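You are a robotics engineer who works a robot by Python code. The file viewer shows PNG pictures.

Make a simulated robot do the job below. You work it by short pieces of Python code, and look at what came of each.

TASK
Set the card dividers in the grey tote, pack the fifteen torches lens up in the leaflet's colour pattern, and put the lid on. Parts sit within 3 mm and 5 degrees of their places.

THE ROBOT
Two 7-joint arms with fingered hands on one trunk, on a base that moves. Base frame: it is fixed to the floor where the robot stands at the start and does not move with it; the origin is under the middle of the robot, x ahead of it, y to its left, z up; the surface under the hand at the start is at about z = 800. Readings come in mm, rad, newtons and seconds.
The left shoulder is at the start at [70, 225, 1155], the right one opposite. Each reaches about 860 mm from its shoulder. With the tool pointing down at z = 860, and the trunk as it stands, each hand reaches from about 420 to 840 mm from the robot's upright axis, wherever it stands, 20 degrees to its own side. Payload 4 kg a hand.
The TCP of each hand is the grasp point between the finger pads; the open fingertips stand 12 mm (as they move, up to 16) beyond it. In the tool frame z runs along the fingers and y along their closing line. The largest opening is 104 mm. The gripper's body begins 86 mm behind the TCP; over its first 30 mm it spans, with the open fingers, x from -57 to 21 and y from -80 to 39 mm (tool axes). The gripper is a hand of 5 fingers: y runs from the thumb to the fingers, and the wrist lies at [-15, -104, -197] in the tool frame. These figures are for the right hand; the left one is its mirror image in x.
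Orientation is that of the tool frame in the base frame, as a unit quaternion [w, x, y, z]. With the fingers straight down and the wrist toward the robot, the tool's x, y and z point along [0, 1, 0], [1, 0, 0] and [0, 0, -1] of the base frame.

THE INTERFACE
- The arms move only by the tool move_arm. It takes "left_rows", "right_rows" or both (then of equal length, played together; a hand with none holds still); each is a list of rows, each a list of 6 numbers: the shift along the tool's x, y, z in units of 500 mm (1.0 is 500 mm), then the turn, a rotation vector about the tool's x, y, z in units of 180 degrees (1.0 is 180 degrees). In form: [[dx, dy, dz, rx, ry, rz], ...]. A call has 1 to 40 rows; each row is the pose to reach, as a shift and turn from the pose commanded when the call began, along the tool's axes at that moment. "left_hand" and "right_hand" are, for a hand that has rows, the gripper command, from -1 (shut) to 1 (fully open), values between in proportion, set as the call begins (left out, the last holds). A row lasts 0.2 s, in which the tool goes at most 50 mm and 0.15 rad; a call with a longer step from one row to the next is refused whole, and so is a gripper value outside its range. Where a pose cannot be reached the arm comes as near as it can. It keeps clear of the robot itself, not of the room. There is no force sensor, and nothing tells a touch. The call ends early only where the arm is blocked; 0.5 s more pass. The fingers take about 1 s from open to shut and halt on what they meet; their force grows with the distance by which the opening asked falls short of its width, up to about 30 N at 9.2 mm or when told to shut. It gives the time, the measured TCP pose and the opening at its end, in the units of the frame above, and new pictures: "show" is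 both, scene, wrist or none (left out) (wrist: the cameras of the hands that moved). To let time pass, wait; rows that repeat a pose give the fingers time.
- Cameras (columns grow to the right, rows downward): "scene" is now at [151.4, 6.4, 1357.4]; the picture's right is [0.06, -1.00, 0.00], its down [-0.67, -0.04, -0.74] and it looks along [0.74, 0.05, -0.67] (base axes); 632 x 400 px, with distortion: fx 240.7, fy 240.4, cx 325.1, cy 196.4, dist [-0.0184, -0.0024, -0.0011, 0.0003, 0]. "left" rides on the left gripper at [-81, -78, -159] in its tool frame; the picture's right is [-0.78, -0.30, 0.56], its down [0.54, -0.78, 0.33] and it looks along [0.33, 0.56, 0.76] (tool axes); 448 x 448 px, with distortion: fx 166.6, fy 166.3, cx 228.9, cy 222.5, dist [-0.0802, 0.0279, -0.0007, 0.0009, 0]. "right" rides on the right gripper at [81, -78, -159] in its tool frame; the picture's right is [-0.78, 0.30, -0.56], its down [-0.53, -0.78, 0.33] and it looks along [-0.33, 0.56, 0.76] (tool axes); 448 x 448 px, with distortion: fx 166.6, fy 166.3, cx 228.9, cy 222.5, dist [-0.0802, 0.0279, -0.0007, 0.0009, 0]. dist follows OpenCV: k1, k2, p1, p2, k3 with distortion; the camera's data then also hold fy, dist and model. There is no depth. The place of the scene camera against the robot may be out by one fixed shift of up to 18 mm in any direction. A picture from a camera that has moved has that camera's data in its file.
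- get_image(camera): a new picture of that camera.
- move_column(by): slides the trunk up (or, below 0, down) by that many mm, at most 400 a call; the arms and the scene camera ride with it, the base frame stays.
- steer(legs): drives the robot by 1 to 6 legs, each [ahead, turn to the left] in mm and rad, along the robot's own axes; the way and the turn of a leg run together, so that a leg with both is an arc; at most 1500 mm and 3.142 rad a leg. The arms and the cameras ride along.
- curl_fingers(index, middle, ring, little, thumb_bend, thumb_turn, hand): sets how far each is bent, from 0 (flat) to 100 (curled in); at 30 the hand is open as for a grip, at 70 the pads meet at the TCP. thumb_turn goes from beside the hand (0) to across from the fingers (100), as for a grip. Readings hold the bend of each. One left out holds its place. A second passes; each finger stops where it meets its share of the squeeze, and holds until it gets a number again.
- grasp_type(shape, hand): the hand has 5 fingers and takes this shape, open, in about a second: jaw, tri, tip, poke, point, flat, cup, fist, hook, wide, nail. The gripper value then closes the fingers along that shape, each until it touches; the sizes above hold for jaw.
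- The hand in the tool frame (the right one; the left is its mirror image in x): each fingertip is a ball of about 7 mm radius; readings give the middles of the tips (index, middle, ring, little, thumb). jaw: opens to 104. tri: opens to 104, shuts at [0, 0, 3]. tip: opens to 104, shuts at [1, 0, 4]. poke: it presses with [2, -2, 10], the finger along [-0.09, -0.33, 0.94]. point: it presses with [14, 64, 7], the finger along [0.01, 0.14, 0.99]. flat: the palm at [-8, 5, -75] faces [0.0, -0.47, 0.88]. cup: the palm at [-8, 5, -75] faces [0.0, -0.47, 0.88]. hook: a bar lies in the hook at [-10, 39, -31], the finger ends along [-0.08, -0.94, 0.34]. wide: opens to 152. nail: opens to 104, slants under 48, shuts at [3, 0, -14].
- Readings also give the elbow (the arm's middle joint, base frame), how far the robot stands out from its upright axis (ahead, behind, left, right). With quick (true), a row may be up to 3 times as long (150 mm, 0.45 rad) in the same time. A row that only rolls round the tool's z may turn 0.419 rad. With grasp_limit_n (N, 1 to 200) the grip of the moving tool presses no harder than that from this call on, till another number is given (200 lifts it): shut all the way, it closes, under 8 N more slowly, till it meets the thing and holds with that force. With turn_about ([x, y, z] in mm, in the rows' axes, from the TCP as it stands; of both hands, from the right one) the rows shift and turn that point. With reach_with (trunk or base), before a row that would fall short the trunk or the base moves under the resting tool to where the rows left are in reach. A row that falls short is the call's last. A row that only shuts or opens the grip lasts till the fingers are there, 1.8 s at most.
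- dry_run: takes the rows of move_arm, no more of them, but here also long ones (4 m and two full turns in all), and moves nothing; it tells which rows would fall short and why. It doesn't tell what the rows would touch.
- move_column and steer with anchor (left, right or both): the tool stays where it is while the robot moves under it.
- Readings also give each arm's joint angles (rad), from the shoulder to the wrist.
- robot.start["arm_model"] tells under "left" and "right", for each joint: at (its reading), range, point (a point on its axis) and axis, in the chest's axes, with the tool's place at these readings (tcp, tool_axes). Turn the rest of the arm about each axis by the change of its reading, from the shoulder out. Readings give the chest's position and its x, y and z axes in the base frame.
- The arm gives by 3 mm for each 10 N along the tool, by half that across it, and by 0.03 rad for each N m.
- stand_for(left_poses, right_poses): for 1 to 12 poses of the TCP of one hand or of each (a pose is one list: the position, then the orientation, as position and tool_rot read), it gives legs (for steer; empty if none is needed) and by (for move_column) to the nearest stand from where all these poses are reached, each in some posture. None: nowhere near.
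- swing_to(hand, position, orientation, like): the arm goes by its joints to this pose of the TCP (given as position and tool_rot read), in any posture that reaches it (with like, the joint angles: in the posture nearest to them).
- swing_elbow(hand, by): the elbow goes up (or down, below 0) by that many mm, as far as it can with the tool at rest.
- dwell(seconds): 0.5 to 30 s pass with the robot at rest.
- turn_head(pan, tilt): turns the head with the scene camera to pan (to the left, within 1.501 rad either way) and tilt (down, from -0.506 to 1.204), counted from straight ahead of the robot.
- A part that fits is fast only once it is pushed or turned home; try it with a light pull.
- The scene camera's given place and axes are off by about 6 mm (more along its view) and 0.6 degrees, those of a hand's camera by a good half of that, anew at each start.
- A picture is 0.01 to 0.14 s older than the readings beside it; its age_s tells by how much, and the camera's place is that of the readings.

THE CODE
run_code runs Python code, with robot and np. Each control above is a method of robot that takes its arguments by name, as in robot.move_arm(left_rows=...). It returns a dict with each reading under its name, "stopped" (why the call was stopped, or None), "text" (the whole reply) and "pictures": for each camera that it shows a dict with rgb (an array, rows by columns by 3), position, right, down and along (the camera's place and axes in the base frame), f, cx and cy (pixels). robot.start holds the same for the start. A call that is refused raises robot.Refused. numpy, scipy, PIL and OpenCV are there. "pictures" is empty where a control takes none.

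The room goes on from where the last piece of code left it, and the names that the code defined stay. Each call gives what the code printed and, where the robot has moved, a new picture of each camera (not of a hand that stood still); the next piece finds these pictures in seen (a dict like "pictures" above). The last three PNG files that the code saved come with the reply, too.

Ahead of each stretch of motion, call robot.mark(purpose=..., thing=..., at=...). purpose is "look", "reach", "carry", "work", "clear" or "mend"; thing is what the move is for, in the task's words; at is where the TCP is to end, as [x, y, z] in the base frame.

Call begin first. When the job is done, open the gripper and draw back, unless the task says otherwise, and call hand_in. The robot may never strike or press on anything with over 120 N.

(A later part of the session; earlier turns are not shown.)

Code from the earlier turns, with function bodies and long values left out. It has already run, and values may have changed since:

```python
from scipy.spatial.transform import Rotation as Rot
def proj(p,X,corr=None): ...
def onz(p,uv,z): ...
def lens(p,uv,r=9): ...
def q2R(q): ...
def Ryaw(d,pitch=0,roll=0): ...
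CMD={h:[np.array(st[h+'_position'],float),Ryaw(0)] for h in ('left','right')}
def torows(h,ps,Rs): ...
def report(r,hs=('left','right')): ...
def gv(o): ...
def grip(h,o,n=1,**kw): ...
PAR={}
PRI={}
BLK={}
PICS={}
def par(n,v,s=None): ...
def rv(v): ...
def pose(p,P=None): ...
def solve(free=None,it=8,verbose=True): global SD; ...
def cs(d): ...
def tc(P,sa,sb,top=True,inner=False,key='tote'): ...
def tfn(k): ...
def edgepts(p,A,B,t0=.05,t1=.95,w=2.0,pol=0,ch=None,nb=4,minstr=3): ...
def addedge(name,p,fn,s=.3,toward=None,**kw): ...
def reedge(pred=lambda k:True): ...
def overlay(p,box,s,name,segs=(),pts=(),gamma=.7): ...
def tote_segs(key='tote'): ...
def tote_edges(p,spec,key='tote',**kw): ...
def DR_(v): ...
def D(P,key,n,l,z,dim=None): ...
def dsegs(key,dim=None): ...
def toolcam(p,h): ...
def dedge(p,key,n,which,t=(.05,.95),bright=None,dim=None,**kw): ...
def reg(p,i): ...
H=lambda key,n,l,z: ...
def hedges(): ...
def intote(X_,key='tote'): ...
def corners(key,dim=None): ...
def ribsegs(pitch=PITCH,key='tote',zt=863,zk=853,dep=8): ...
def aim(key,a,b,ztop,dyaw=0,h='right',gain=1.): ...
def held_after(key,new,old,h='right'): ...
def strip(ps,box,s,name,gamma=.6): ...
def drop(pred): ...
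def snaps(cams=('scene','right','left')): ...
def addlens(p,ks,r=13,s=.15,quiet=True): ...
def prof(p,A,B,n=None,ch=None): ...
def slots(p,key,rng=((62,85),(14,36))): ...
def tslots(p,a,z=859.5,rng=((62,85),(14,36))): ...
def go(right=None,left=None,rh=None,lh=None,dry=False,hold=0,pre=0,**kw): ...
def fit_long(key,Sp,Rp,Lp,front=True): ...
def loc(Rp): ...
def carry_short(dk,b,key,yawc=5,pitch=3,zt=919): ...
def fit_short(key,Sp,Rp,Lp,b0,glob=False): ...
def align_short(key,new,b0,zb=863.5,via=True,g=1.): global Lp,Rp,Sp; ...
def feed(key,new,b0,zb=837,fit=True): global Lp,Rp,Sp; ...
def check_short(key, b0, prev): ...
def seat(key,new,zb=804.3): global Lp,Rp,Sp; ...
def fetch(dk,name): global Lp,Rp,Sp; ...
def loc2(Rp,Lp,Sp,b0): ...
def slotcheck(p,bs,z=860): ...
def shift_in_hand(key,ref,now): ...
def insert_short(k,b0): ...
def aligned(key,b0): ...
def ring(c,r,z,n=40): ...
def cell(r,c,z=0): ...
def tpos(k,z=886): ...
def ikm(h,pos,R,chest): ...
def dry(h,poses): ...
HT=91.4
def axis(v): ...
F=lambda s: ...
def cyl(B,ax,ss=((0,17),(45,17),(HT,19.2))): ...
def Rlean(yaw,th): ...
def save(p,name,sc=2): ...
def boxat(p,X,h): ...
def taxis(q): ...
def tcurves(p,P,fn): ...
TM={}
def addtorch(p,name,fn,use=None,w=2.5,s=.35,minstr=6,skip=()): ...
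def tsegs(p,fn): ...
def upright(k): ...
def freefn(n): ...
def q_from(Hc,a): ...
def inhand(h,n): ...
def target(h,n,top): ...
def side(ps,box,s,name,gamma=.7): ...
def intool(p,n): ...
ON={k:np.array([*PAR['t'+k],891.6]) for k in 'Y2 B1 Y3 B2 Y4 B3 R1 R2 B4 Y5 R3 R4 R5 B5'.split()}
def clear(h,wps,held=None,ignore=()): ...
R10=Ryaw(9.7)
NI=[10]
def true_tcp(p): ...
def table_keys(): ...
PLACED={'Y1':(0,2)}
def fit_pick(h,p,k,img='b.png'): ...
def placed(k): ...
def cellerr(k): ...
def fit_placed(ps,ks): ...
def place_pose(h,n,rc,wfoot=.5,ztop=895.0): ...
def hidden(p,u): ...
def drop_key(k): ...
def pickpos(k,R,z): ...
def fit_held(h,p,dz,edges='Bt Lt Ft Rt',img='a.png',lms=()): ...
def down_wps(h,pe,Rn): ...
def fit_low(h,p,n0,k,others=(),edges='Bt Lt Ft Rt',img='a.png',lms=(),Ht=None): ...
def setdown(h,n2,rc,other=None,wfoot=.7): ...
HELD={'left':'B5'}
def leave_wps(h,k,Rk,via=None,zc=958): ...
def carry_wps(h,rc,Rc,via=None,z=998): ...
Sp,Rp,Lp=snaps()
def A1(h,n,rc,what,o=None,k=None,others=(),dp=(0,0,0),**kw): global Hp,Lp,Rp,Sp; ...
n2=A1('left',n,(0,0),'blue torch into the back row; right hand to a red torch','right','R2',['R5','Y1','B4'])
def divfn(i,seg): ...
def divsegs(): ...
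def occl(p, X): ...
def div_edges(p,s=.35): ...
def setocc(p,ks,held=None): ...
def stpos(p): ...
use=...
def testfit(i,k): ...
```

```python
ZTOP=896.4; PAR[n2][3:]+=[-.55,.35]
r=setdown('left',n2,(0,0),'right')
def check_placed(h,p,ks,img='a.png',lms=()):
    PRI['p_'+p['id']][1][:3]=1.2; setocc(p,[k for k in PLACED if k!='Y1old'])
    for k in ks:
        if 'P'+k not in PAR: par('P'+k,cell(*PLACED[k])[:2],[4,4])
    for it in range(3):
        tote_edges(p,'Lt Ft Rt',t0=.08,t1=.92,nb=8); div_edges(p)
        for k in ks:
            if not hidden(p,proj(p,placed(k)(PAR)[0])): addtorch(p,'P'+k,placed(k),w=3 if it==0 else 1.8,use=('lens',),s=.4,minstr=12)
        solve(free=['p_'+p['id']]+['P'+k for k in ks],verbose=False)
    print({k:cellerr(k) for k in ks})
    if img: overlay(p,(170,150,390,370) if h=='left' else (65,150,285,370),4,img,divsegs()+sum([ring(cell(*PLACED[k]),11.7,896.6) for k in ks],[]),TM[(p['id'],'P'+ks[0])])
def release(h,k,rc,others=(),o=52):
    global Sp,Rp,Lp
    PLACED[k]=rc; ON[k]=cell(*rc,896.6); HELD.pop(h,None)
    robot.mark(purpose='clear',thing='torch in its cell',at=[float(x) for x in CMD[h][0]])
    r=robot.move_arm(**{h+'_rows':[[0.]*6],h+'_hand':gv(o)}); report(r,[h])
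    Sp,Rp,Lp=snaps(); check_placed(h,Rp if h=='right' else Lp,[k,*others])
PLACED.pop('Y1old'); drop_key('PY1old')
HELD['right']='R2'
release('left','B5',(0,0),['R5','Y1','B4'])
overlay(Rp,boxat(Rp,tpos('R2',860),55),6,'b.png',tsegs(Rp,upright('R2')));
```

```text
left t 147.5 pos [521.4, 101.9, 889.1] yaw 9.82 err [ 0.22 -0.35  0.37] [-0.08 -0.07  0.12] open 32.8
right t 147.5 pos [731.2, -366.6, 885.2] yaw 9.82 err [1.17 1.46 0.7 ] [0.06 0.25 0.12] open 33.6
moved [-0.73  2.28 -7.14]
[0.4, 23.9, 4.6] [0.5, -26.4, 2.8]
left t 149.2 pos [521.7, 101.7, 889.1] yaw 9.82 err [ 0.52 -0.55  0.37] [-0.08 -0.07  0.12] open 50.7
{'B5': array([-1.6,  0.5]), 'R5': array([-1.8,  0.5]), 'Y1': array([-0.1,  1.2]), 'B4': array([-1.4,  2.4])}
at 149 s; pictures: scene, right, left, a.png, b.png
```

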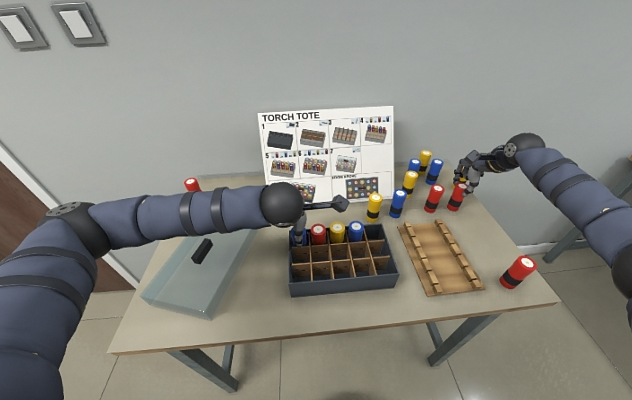

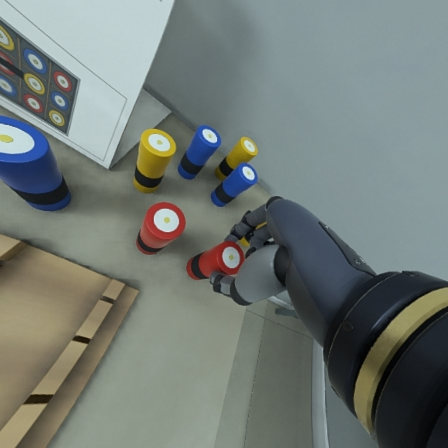

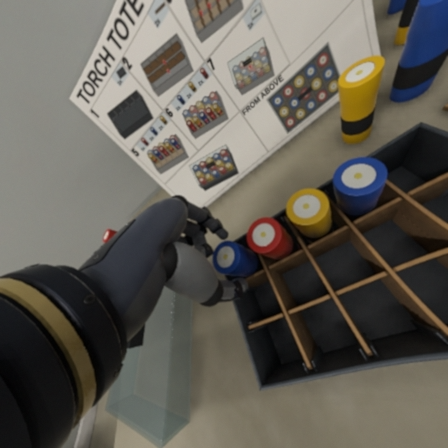

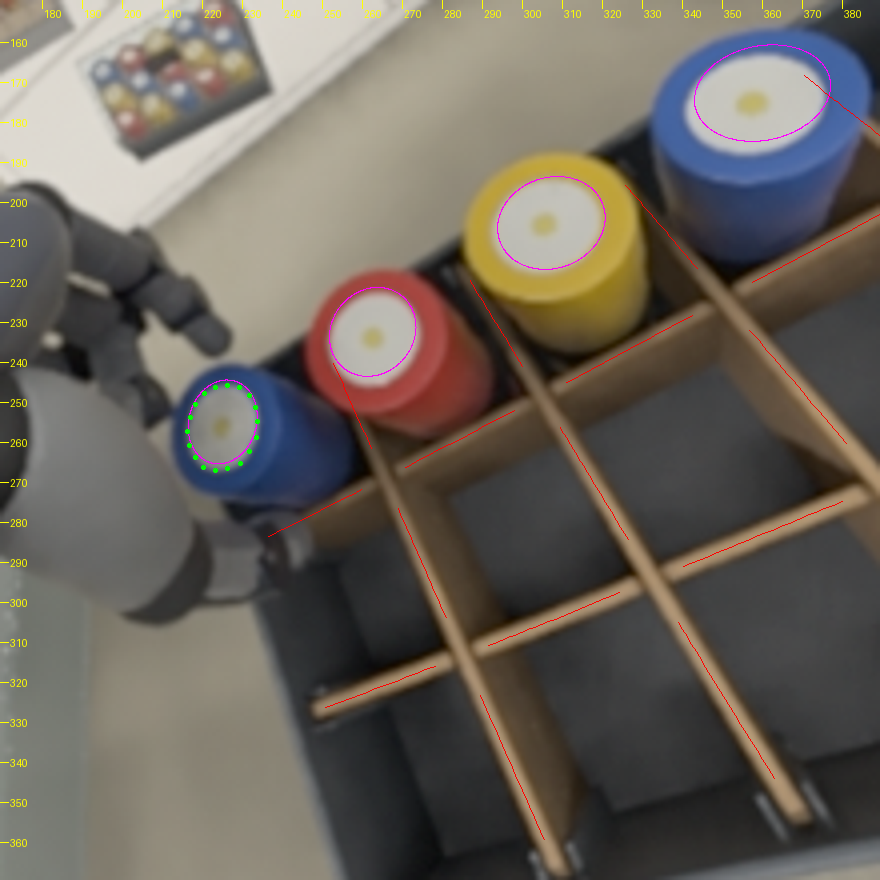

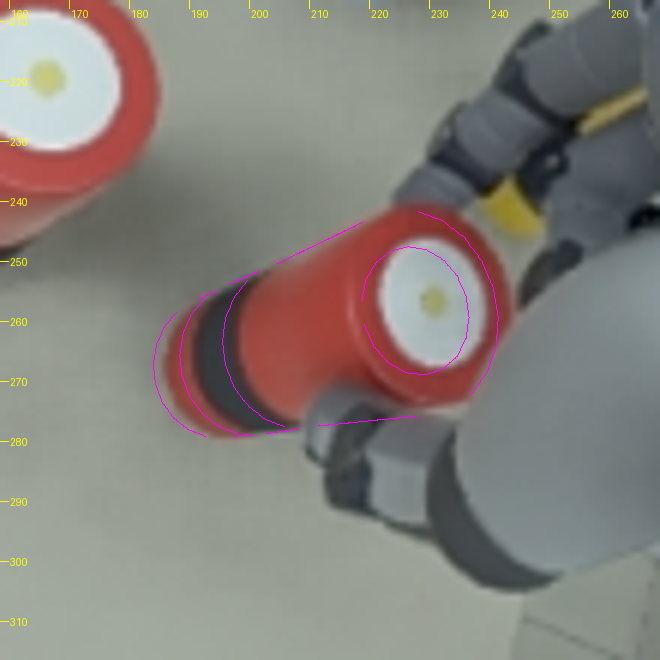

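```python
def testbias(h): return np.array([.55,-.35]) if h=='left' else np.array([-.15,-.27])
pl,R0=CMD['left']; R00_=Ryaw(0)
wl=[(np.array([pl[0],pl[1],960.]),R0,30,18),(np.array([560,410,985.]),R00_,0,40)]
wr=carry_wps('right',(0,4),R10)
clear('left',wl); clear('right',wr,held='R2'); go(right=wr,left=wl,dry=True)
robot.mark(purpose='carry',thing='red torch, back row',at=[float(x) for x in cell(0,4,888)])
r=go(right=wr,left=wl); print(r['right_fingertips'][0],r['right_fingertips'][4])
Sp,Rp,Lp=snaps(); Hp=Rp
setocc(Rp,list(PLACED),CMD['right'][0]); div_edges(Rp)
n=fit_held('right',Rp,891.6-884.7,edges='Lt Ft Rt')
check_placed('right',Rp,['B4','Y1','R5','B5'],img='b.png')
```

```text
left clear {'B5': (6.7, 's1', 0)}
right clear {'B4': (16.1, 'torch', 14), 'R1': (21.1, 'torch', 7)}
15 rows every row is in reach
15 rows
right t 152.7 pos [555.0, -91.3, 994.1] yaw 9.66 err [1.53 0.65 2.1 ] [-0.09  0.07 -0.04] open 33.6
left t 152.7 pos [557.3, 411.4, 985.9] yaw 0.32 err [-2.7  1.4  0.9] [-0.    0.32  0.32] open 50.7
[-0.3, 23.4, 3.8] [0.5, -25.4, 3.0]
ih17 top-cmd [-4.69  0.47  6.77] tilt [ 1.24 -0.13] foot-cmd [ -4.48   2.44 -84.6 ] tcp-cmd [0.87 2.65 0.45]
{'B4': array([-1.4,  2.4]), 'Y1': array([-0.1,  1.2]), 'R5': array([-1.8,  0.5]), 'B5': array([-1.5,  0.6])}
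at 153 s; pictures: scene, right, left, a.png, b.png
```

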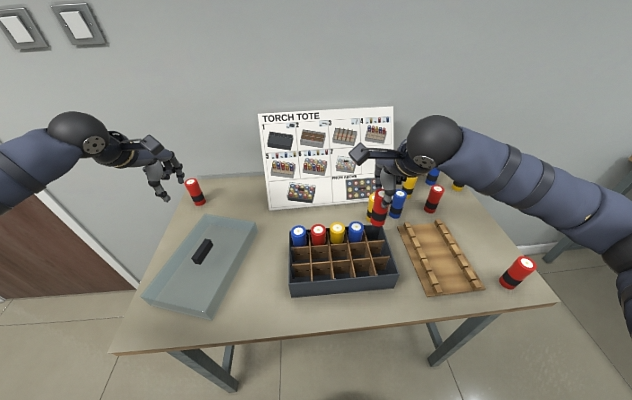

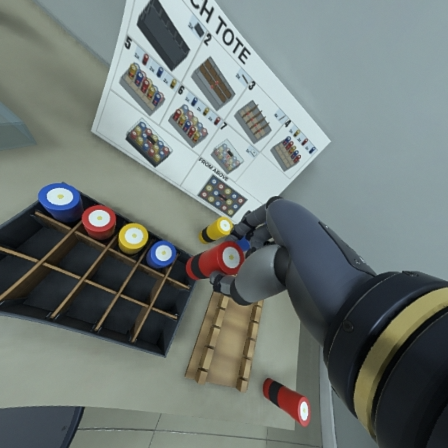

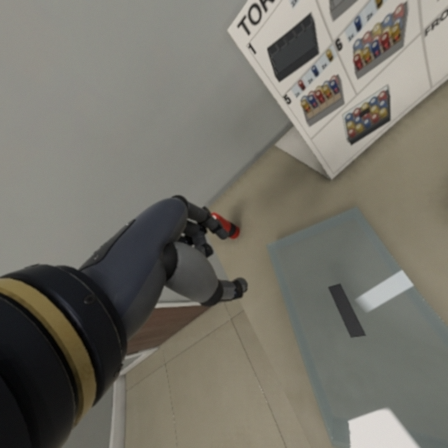

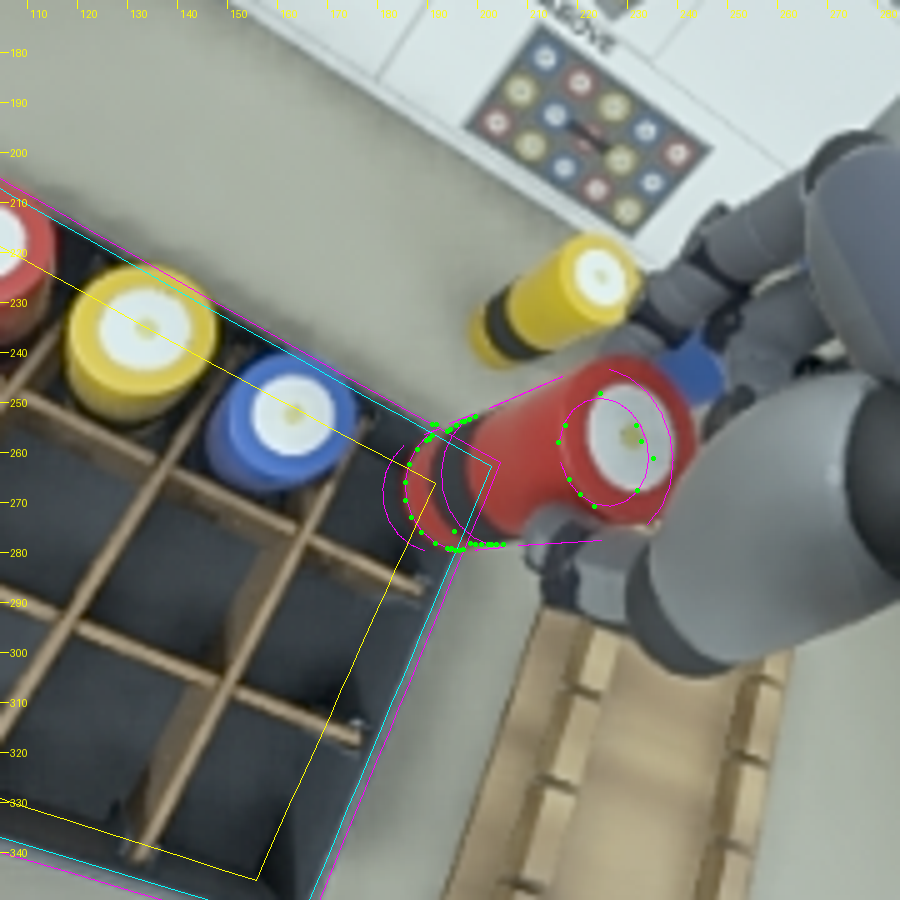

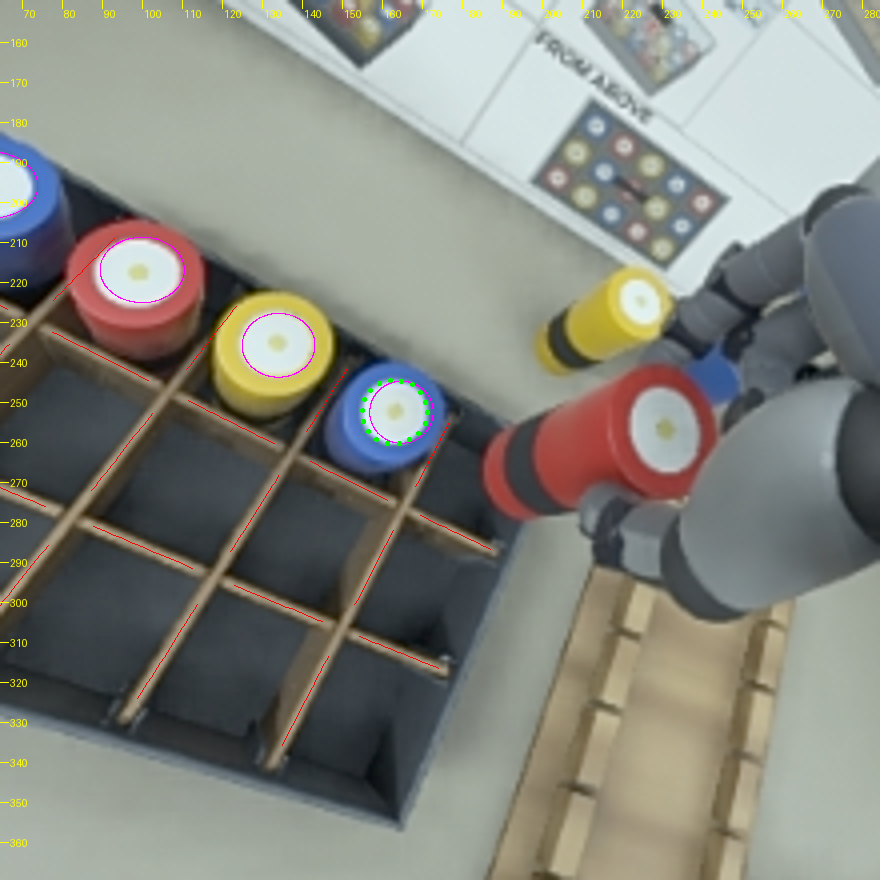

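```python
def fit_held(h,p,dz,edges='Lt Ft Rt',img='a.png',lms=()):
    NI[0]+=1; n='ih%d'%NI[0]; p0,R0=CMD[h]; PRI['p_'+p['id']][1][:3]=1.2
    setocc(p,list(PLACED),p0); BLK.pop((p['id'],'ih:'),None)
    for it in range(2):
        tote_edges(p,edges,t0=.08,t1=.92,nb=8); div_edges(p)
        for j in PLACED:
            u=proj(p,placed(j)(PAR)[0])
            if 'P'+j in PAR and not occl2(p,j): addtorch(p,'P'+j,placed(j),w=3 if it==0 else 1.8,use=('lens',),s=.4,minstr=12)
        solve(free=['p_'+p['id']],verbose=False)
    uv=lens(p,(229,257) if h=='right' else (224,255),17); zt=true_tcp(p)[0][2]+dz
    par(n,[*onz(p,uv,zt),0,0],[4,4,.5,5,5])
    for it in range(4):
        addtorch(p,'ih',freefn(n),w=2.2 if it==0 else 1.6,use=('lens','a0','a1','a2','bd','lo')); solve(free=[n],verbose=False)
    q=PAR[n]; print(n,'lens',uv,'top-cmd',q[:3]-p0,'tilt',q[3:],'foot-cmd',q[:3]-HT*taxis(q)-p0,'tcp-cmd',true_tcp(p)[0]-p0,'rms',np.sqrt(np.mean(BLK[(p['id'],'ih:')][0](PAR)**2)))
    overlay(p,(170,170,350,350) if h=='left' else (105,170,285,350),4,img,tsegs(p,freefn(n))+divsegs(),TM[(p['id'],'ih')]); return n
def occl2(p,j):
    c=placed(j)(PAR)[0]; o=p.get('occ',[]); p['occ']=[x for x in o if x[2]>900]
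    res=any(occl(p,c+d) for d in ([12,0,0],[-12,0,0],[0,12,0],[0,-12,0])); p['occ']=o; return res
n=fit_held('right',Rp,891.6-884.7)
```

```text
ih18 lens [230.58 257.08] top-cmd [ 1.78 -2.72  7.6 ] tilt [0.59 1.2 ] foot-cmd [ -0.14  -1.78 -83.77] tcp-cmd [0.83 3.05 0.21] rms 0.27457900045242056
at 153 s; pictures: a.png
```

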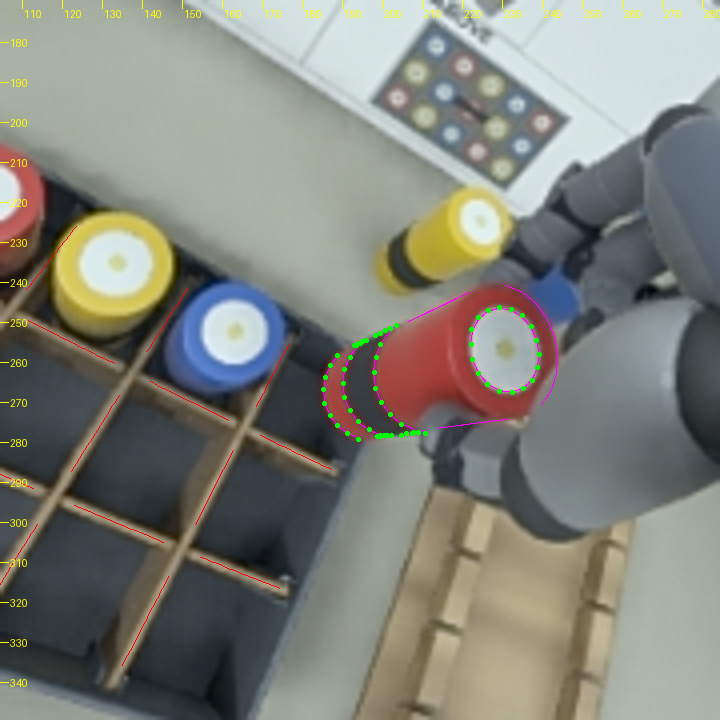

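```python
MT={}
for h in('left','right'):
    ps=[p for p in PICS.values() if p['cam']==h and h+'_position' in p['st']]
    M=np.array([q2R(p['st'][h+'_tool_rot']).T@(np.array(p['position'])-p['st'][h+'_position']) for p in ps])
    RR=Rot.from_matrix([q2R(p['st'][h+'_tool_rot']).T@p['R'] for p in ps]); MT[h]=(np.median(M,0),RR.mean().as_matrix()); print(h,MT[h][0],M.std(0))
def true_tcp(p):
    h=p['cam']; t,R=pose(p); c=PAR['c_'+h]; m,Rm=MT[h]; Rt=R@(Rm@rv(c[3:])).T
    return t-Rt@(m+Rm@c[:3]),Rt
print(true_tcp(Rp)[0]-CMD['right'][0])
def fit_low(h,p,n0,k,others=(),edges='Lt Ft Rt',img='a.png',lms=()):
    NI[0]+=1; n='ih%d'%NI[0]; p0,R0=CMD[h]; PRI['p_'+p['id']][1][:3]=1.2
    setocc(p,list(PLACED),p0)
    for it in range(2):
        tote_edges(p,edges,t0=.08,t1=.92,nb=8); div_edges(p)
        for j in PLACED:
            if 'P'+j in PAR and not occl2(p,j): addtorch(p,'P'+j,placed(j),w=3 if it==0 else 1.8,use=('lens',),s=.4,minstr=12)
        solve(free=['p_'+p['id']],verbose=False)
    c0,a0=intool(*n0); t,R=pose(p); par(n,q_from(t+R@c0,R@a0),[3,3,3,3,3]); q0=PAR[n].copy()
    def link(P):
        t,R=pose(p,P); return np.concatenate([(R.T@(P[n][:3]-t)-c0)[2:]/.4,(R.T@taxis(P[n])-a0)/.002])
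    BLK[(p['id'],'link')]=(link,1.)
    for it in range(2):
        addtorch(p,'ih',freefn(n),w=2.5 if it==0 else 1.8,use=('lens',)); solve(free=[n],verbose=False)
    q=PAR[n]; c=cell(*k); print(n,'top-cell',q[:3]-c,'tilt',q[3:],'foot-cell',q[:3]-HT*taxis(q)-c,'slip',q[:3]-q0[:3],'p',PAR['p_'+p['id']][:3])
    overlay(p,(170,150,390,370) if h=='left' else (65,150,285,370),3,img,tsegs(p,freefn(n))+divsegs(),TM[(p['id'],'ih')]); return n
PAR[n][3:]-=testbias('right')
n2=A1('right',n,(0,4),'red torch into the back row')
```

```text
Traceback (most recent call last):
  File "code94", line 3, in <module>
    ps=[p for p in PICS.values() if p['cam']==h and h+'_position' in p['st']]
                                                                     ~^^^^^^
KeyError: 'st'
at 153 s; pictures: none, as the robot has not moved
```

```python
MT={}
for h in('left','right'):
    ps=[p for p in PICS.values() if p['cam']==h and h+'_position' in p.get('st',{})]
    M=np.array([q2R(p['st'][h+'_tool_rot']).T@(np.array(p['position'])-p['st'][h+'_position']) for p in ps])
    RR=Rot.from_matrix([q2R(p['st'][h+'_tool_rot']).T@p['R'] for p in ps]); MT[h]=(np.median(M,0),RR.mean().as_matrix()); print(h,MT[h][0],M.std(0))
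def true_tcp(p):
    h=p['cam']; t,R=pose(p); c=PAR['c_'+h]; m,Rm=MT[h]; Rt=R@(Rm@rv(c[3:])).T
    return t-Rt@(m+Rm@c[:3]),Rt
print(true_tcp(Rp)[0]-CMD['right'][0])
def fit_low(h,p,n0,k,others=(),edges='Lt Ft Rt',img='a.png',lms=()):
    NI[0]+=1; n='ih%d'%NI[0]; p0,R0=CMD[h]; PRI['p_'+p['id']][1][:3]=1.2
    setocc(p,list(PLACED),p0)
    for it in range(2):
        tote_edges(p,edges,t0=.08,t1=.92,nb=8); div_edges(p)
        for j in PLACED:
            if 'P'+j in PAR and not occl2(p,j): addtorch(p,'P'+j,placed(j),w=3 if it==0 else 1.8,use=('lens',),s=.4,minstr=12)
        solve(free=['p_'+p['id']],verbose=False)
    c0,a0=intool(*n0); t,R=pose(p); par(n,q_from(t+R@c0,R@a0),[3,3,3,3,3]); q0=PAR[n].copy()
    def link(P):
        t,R=pose(p,P); return np.concatenate([(R.T@(P[n][:3]-t)-c0)[2:]/.4,(R.T@taxis(P[n])-a0)/.002])
    BLK[(p['id'],'link')]=(link,1.)
    for it in range(2):
        addtorch(p,'ih',freefn(n),w=2.5 if it==0 else 1.8,use=('lens',)); solve(free=[n],verbose=False)
    q=PAR[n]; c=cell(*k); print(n,'top-cell',q[:3]-c,'tilt',q[3:],'foot-cell',q[:3]-HT*taxis(q)-c,'slip',q[:3]-q0[:3],'p',PAR['p_'+p['id']][:3])
    overlay(p,(170,150,390,370) if h=='left' else (65,150,285,370),3,img,tsegs(p,freefn(n))+divsegs(),TM[(p['id'],'ih')]); return n
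PAR[n][3:]-=testbias('right')
n2=A1('right',n,(0,4),'red torch into the back row')
```

```text
left [ -82.59  -76.91 -159.88] [0.65 1.2  0.89]
right [  81.34  -78.44 -159.3 ] [1.01 0.92 0.8 ]
[0.84 0.66 0.6 ]
right clear {'B4': (29.7, 's0', 6)}
7 rows
right t 154.5 pos [552.9, -89.0, 892.8] yaw 9.82 err [ 1.01  0.33 -0.92] [0.1  0.36 0.12] open 33.6
ih19 top-cell [ -0.48  -0.22 899.74] tilt [0.15 0.33] foot-cell [ -1.     0.02 808.34] slip [-0.09 -0.06  0.1 ] p [-0.85 -0.45  0.51]
at 155 s; pictures: scene, right, a.png
```

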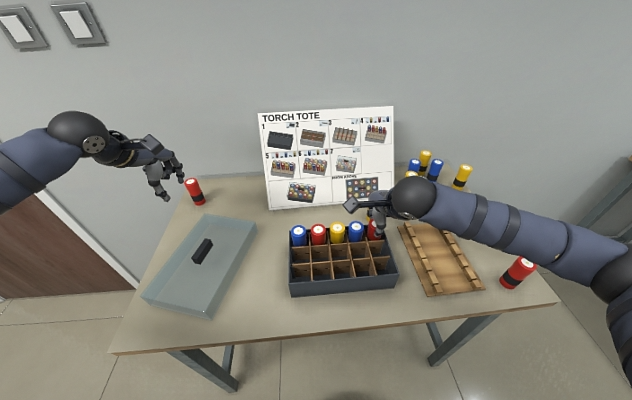

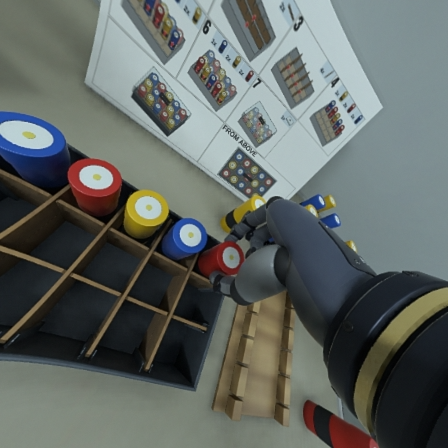

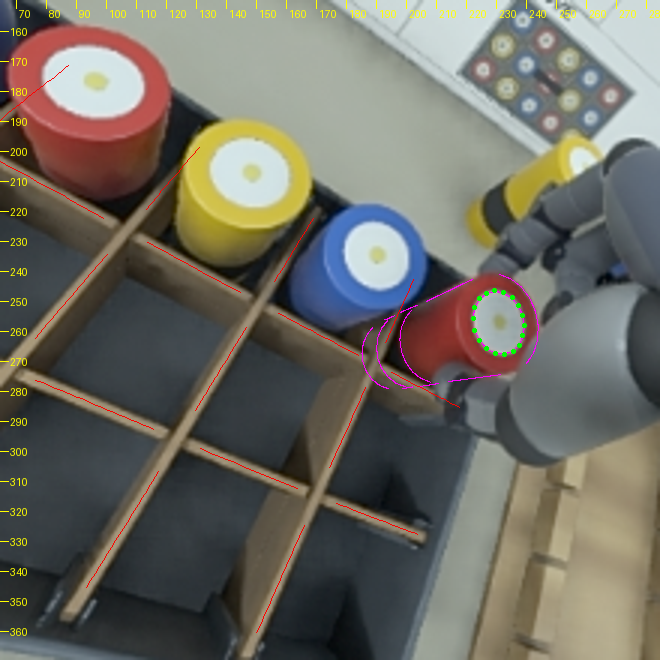

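```python
ZTOP=896.1
def aim(h,n,dy=.6,dx=0): PAR[n][:3]-=CMD[h][1]@np.array([dx,dy,0])
aim('right',n2,.4)
r=setdown('right',n2,(0,4))
Sp,Rp,Lp=snaps(); n3=fit_low('right',Rp,(Hp,n2),(0,4),img=None)
release('right','R2',(0,4),['B4','Y1','R5'])
```

```text
right t 155.2 pos [552.0, -90.2, 889.2] yaw 9.50 err [-1.12 -0.99 -0.89] [ 0.12  0.2  -0.21] open 33.7
moved [ 1.24  0.12 -3.63]
ih20 top-cell [ -0.13   0.28 897.3 ] tilt [0.14 0.31] foot-cell [ -0.62   0.5  805.9 ] slip [0.26 0.69 0.18] p [-0.82  0.2   0.03]
right t 156.7 pos [552.3, -89.8, 889.2] yaw 9.50 err [-0.82 -0.59 -0.89] [ 0.12  0.2  -0.21] open 51.9
{'R2': array([-0.9,  3.5]), 'B4': array([-1.3,  2.4]), 'Y1': array([-0. ,  1.2]), 'R5': array([-1.8,  0.5])}
at 157 s; pictures: scene, right, a.png
```

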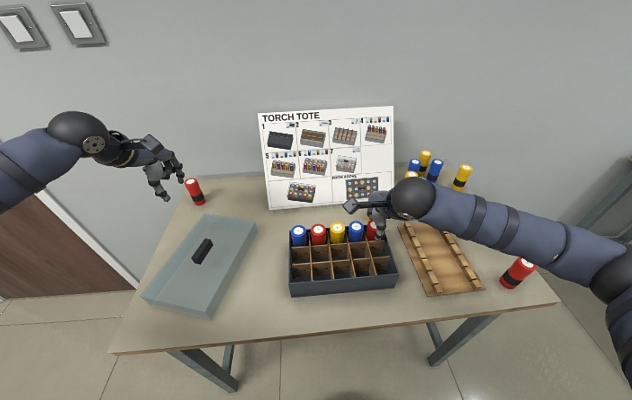

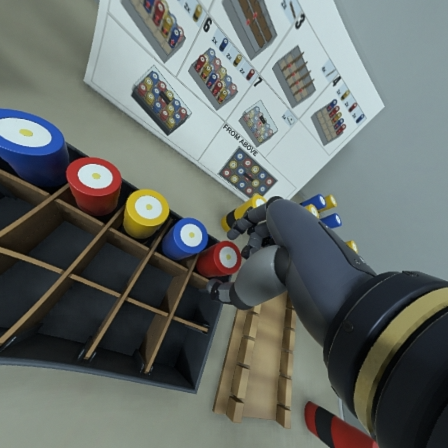

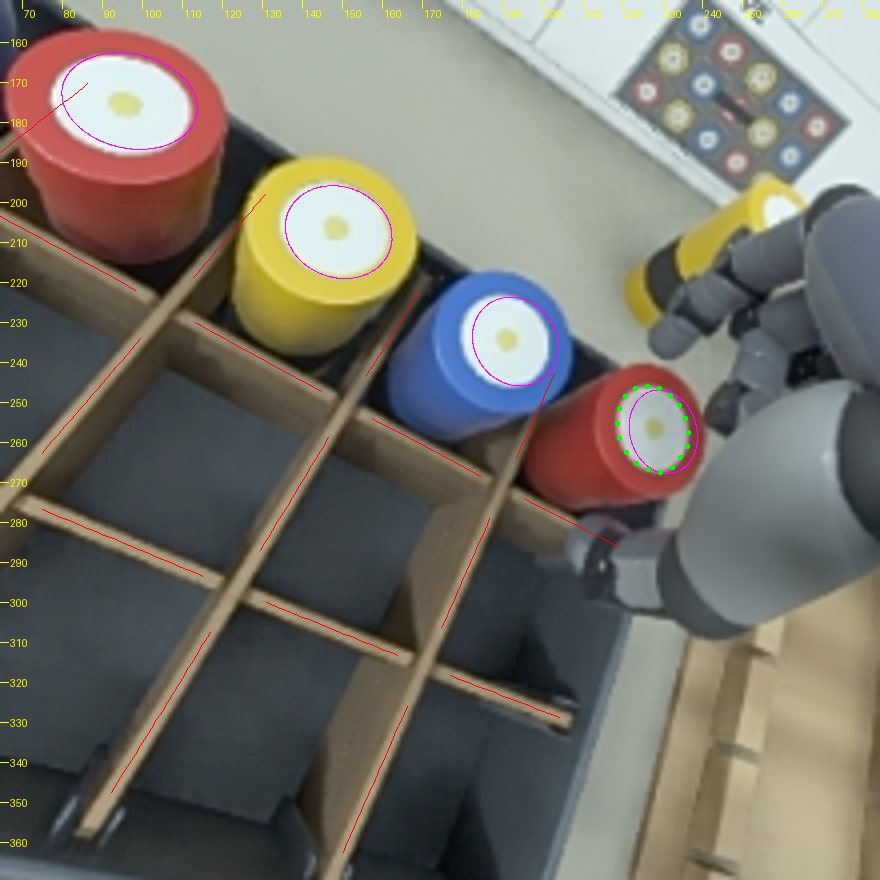

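```python
ids=[i for i in PICS if i[0]=='R'][-5:]; print(ids)
side([PICS[i] for i in ids[1:]],(180,225,255,295),5,'a.png',gamma=.55)
def fit_lean(k,pids):
    par('tl',[*placed(k)(PAR)[0],0,0],[2,2,.3,5,5])
    for it in range(3):
        for i in pids: addtorch(PICS[i],'tl',freefn('tl'),w=1.8,use=('lens','up'),minstr=5)
        solve(free=['tl'],verbose=False)
    for i in pids: BLK.pop((i,'tl:'),None)
    print(k,PAR['tl'][:3]-cell(*PLACED[k]),PAR['tl'][3:],SD['tl'][3:])
for k in('R2','B4','Y1','R5'): fit_lean(k,ids[-1:])
overlay(Rp,(140,195,260,295),8,'b.png',tsegs(Rp,placed('R2'))+tsegs(Rp,placed('B4')),gamma=.5)
overlay(Sp,(280,205,400,275),8,'c.png',tsegs(Sp,placed('B4'))+tsegs(Sp,placed('Y1'))+tsegs(Sp,placed('R5')),gamma=.5);
```

```text
['R60', 'R61', 'R62', 'R63', 'R64']
R2 [ -1.85   3.52 897.03] [1.89 1.36] [0.69 0.71]
B4 [ -1.85   2.24 896.85] [0.41 0.99] [0.37 0.73]
Y1 [ -0.28   1.09 896.7 ] [-0.37  0.87] [0.37 0.63]
R5 [ -2.02  -0.08 896.88] [-0.02  0.12] [0.5  0.41]
at 157 s; pictures: a.png, b.png, c.png
```

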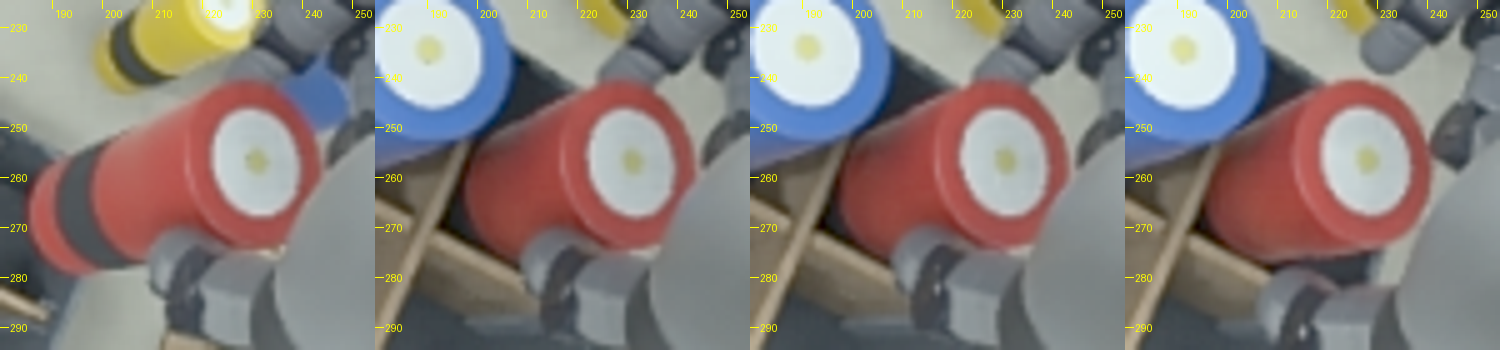

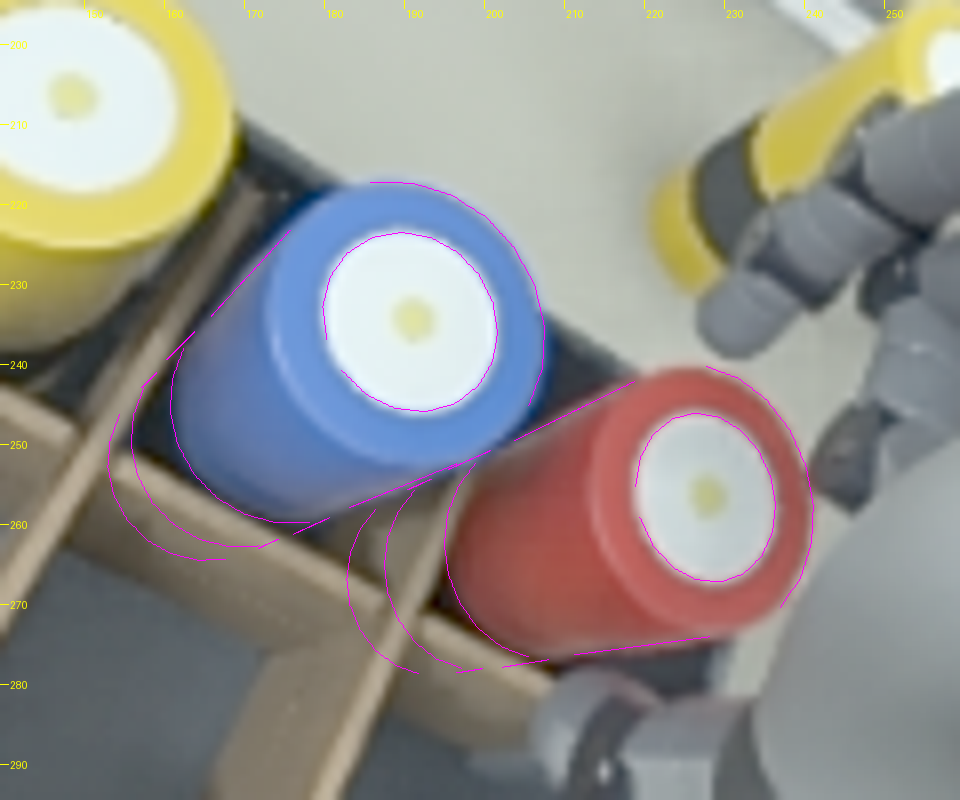

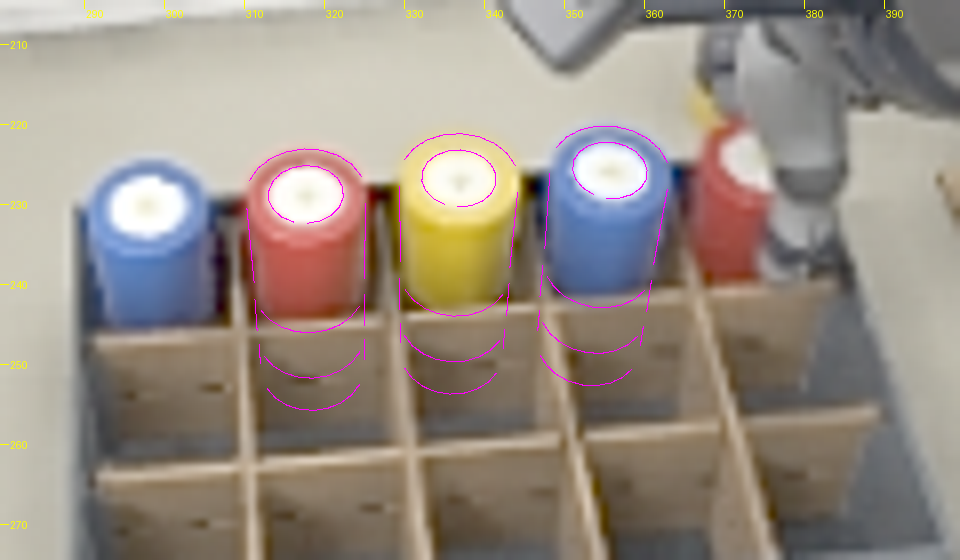

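```python
def where(h,k,img=None):
    global Sp,Rp,Lp
    p=snaps((h,))[0]; drop_key('P'+k); PRI['P'+k][0][:]=cell(*PLACED[k])[:2]; PRI['p_'+p['id']][1][:3]=1.2
    setocc(p,list(PLACED))
    for it in range(2):
        tote_edges(p,'Lt Ft Rt',t0=.08,t1=.92,nb=8); div_edges(p)
        for j in PLACED:
            if j!=k and 'P'+j in PAR and not occl2(p,j): addtorch(p,'P'+j,placed(j),w=3 if it==0 else 1.8,use=('lens',),s=.4,minstr=12)
        solve(free=['p_'+p['id']],verbose=False)
    uv=lens(p,(229,257) if h=='right' else (224,255),17); PAR['P'+k][:]=onz(p,uv,PAR['zP'][0])[:2]
    for it in range(2): addtorch(p,'P'+k,placed(k),w=2,use=('lens',),s=.4,minstr=12); solve(free=['P'+k],verbose=False)
    print(k,'lens',uv,'cell error',cellerr(k),'tcp-cmd',true_tcp(p)[0]-CMD[h][0])
    if img: overlay(p,(170,150,390,370) if h=='left' else (65,150,285,370),4,img,divsegs()+sum([ring(cell(*PLACED[j]),11.7,896.6) for j in PLACED],[]),TM[(p['id'],'P'+k)])
    return p
e0=cell(0,4)[:2]-PAR['PR2']; print(e0)
robot.mark(purpose='mend',thing='red torch, centre it in its cell',at=[float(x) for x in CMD['right'][0]+[*e0,0]])
r=grip('right',0,grasp_limit_n=4); where('right','R2')
p0,R0=CMD['right']; dl=np.array([*e0,0])
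r=robot.move_arm(right_rows=torows('right',[p0+[0,0,3.5],p0+dl+[0,0,4],p0+dl+[0,0,1.5],p0+dl+[0,0,-.7]],[R0]*4)); CMD['right']=[p0+dl+[0,0,-.7],R0]; report(r,['right']); where('right','R2')
r=robot.move_arm(right_rows=[[0.]*6],grasp_limit_n=1); report(r,['right']); print(r['right_fingertips']); where('right','R2',img='a.png');
```

```text
[ 1.48 -3.27]
right t 158.2 pos [552.2, -89.8, 889.3] yaw 9.66 err [-0.92 -0.59 -0.79] [ 0.12  0.2  -0.04] open 33.8
[57.0, 96.0, 98.0, 99.0, 57.0, 100.0] [[0.4, 23.5, 4.1], [-9.1, -3.0, -52.6], [-25.4, -6.7, -58.8], [-35.7, -8.1, -65.2], [0.0, -26.0, 2.7]]
R2 lens [227.52 256.67] cell error [-0.9  3.6] tcp-cmd [-0.13  0.64 -0.02]
right t 159.4 pos [556.1, -92.0, 890.4] yaw 9.50 err [1.5  0.49 1.01] [ 0.12  0.2  -0.21] open 33.6
R2 lens [227.63 256.68] cell error [0.8 0.7] tcp-cmd [0.54 1.48 0.72]
right t 160.1 pos [556.2, -92.0, 890.0] yaw 9.50 err [1.6  0.49 0.61] [ 0.12  0.2  -0.21] open 34.0
[[0.4, 23.6, 4.6], [-9.5, -3.6, -53.0], [-25.1, -6.1, -60.8], [-36.8, -6.7, -66.4], [0.0, -26.0, 2.7]]
R2 lens [227.84 256.57] cell error [1.  0.6] tcp-cmd [0.68 1.42 0.3 ]
at 160 s; pictures: scene, right, a.png
```

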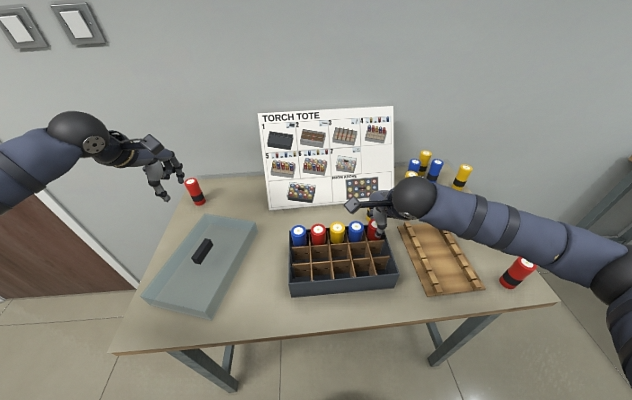

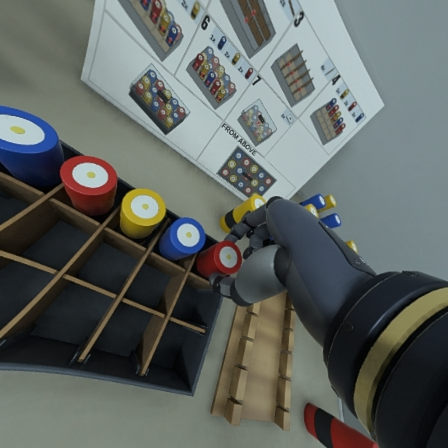

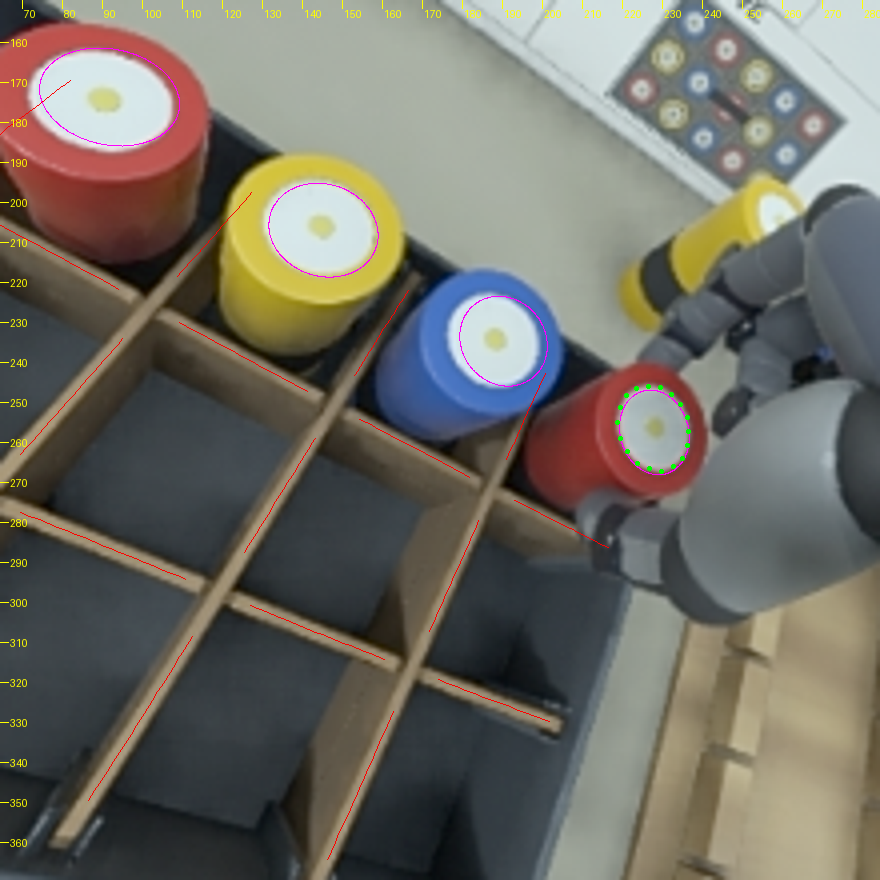

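```python
robot.mark(purpose='clear',thing='red torch in its cell',at=[float(x) for x in CMD['right'][0]])
r=robot.move_arm(right_rows=[[0.]*6],right_hand=gv(50)); report(r,['right']); print(r['right_fingertips']); where('right','R2',img='a.png');
```

```text
right t 161.4 pos [554.5, -92.0, 889.1] yaw 9.66 err [-0.1   0.49 -0.29] [ 0.12  0.2  -0.04] open 49.6
[[0.0, 32.1, 4.1], [-8.4, -4.5, -47.9], [-25.4, -7.2, -56.2], [-36.5, -8.0, -62.0], [0.3, -32.7, 3.7]]
R2 lens [228.66 257.05] cell error [ 0.8 -0.2] tcp-cmd [ 0.6   1.52 -0.21]
at 161 s; pictures: scene, right, a.png
```

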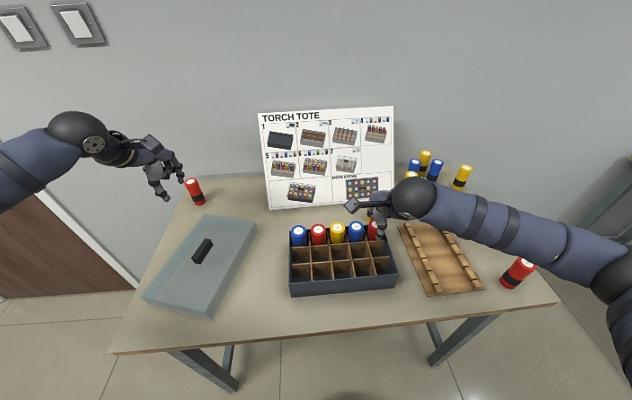

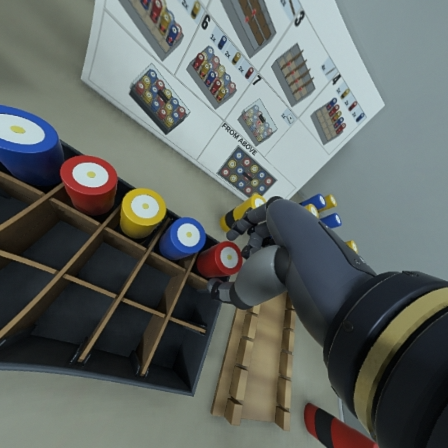

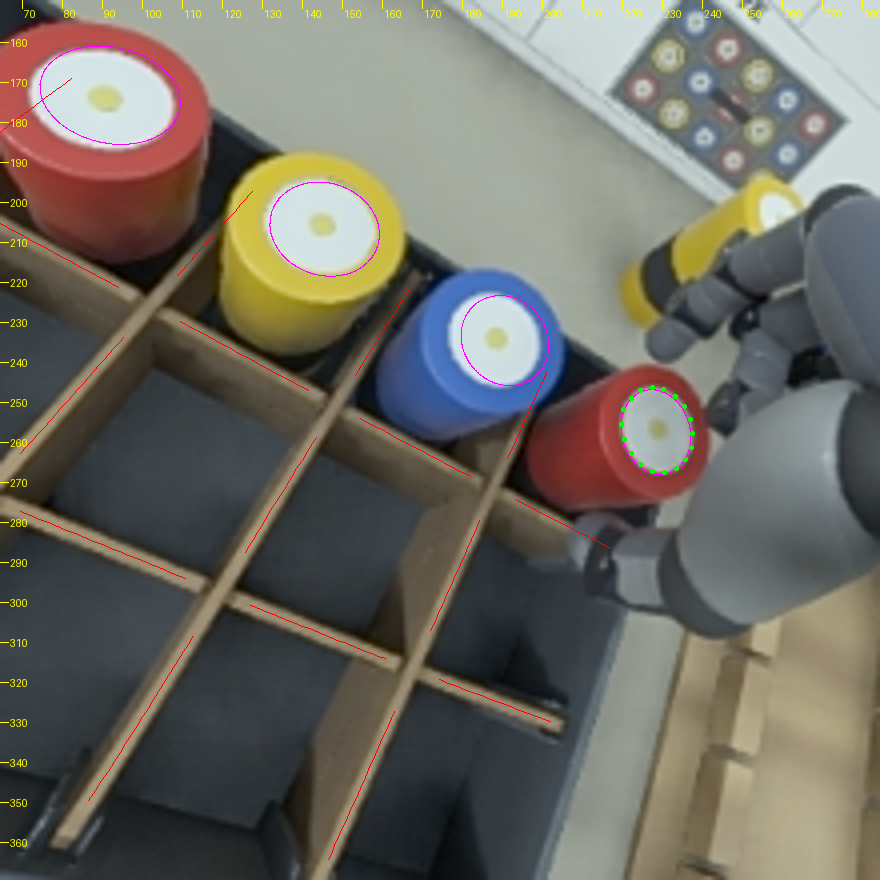

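```python
pr,R0=CMD['right']; YO=1.6
py=np.array([*PAR['PB4'],889.3])+R10[:,1]*YO+[-.3,-.9,0]
wr=[(np.array([pr[0],pr[1],922]),R0,12,14),(np.array([py[0],py[1],922]),R10,12,16),(py,R10,0,12)]
clear('right',wr)
robot.mark(purpose='mend',thing='blue torch, centre it in its cell',at=[float(x) for x in py])
r=go(right=wr); e0=cell(0,3)[:2]-PAR['PB4']
where('right','B4')
r=grip('right',0,grasp_limit_n=4); where('right','B4')
p0,R0=CMD['right']; dl=np.array([*e0,0])
r=robot.move_arm(right_rows=torows('right',[p0+[0,0,3.5],p0+dl+[0,0,4],p0+dl+[0,0,1.5],p0+dl+[0,0,-.7]],[R0]*4)); CMD['right']=[p0+dl+[0,0,-.7],R0]; report(r,['right']); where('right','B4')
r=robot.move_arm(right_rows=[[0.]*6],grasp_limit_n=1)
robot.mark(purpose='clear',thing='blue torch in its cell',at=[float(x) for x in CMD['right'][0]])
r=robot.move_arm(right_rows=[[0.]*6],right_hand=gv(50)); report(r,['right']); where('right','B4',img='a.png');
```

```text
right clear {'R2': (6.4, 's1', 0), 'B4': (6.4, 's0', 8)}
9 rows
right t 163.5 pos [545.8, -41.3, 889.4] yaw 9.57 err [1.02 0.84 0.1 ] [ 0.25 -0.06 -0.13] open 49.6
B4 lens [227.78 257.03] cell error [-1.5  2.5] tcp-cmd [-0.05  1.02  0.22]
right t 164.8 pos [545.7, -41.5, 889.6] yaw 9.57 err [0.92 0.64 0.3 ] [ 0.25 -0.06 -0.13] open 34.6
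[58.0, 95.0, 97.0, 98.0, 55.0, 100.0] [[0.1, 22.8, 3.9], [-8.6, -4.2, -51.4], [-25.5, -6.7, -58.3], [-36.5, -8.9, -65.2], [0.3, -27.0, 3.1]]
B4 lens [227.05 257.81] cell error [-2.6  2.7] tcp-cmd [0.01 0.73 0.3 ]
right t 165.9 pos [546.9, -44.3, 889.1] yaw 9.65 err [ 0.4  -0.02  0.5 ] [ 0.18 -0.15 -0.04] open 34.6
B4 lens [227.43 257.56] cell error [-0.7 -0.4] tcp-cmd [0.43 0.23 0.66]
right t 168.0 pos [546.7, -44.6, 888.6] yaw 9.57 err [ 0.2  -0.32  0.  ] [ 0.25 -0.06 -0.13] open 49.8
B4 lens [227.43 256.18] cell error [0.3 0.2] tcp-cmd [ 0.32 -0.05 -0.02]
at 168 s; pictures: scene, right, a.png
```

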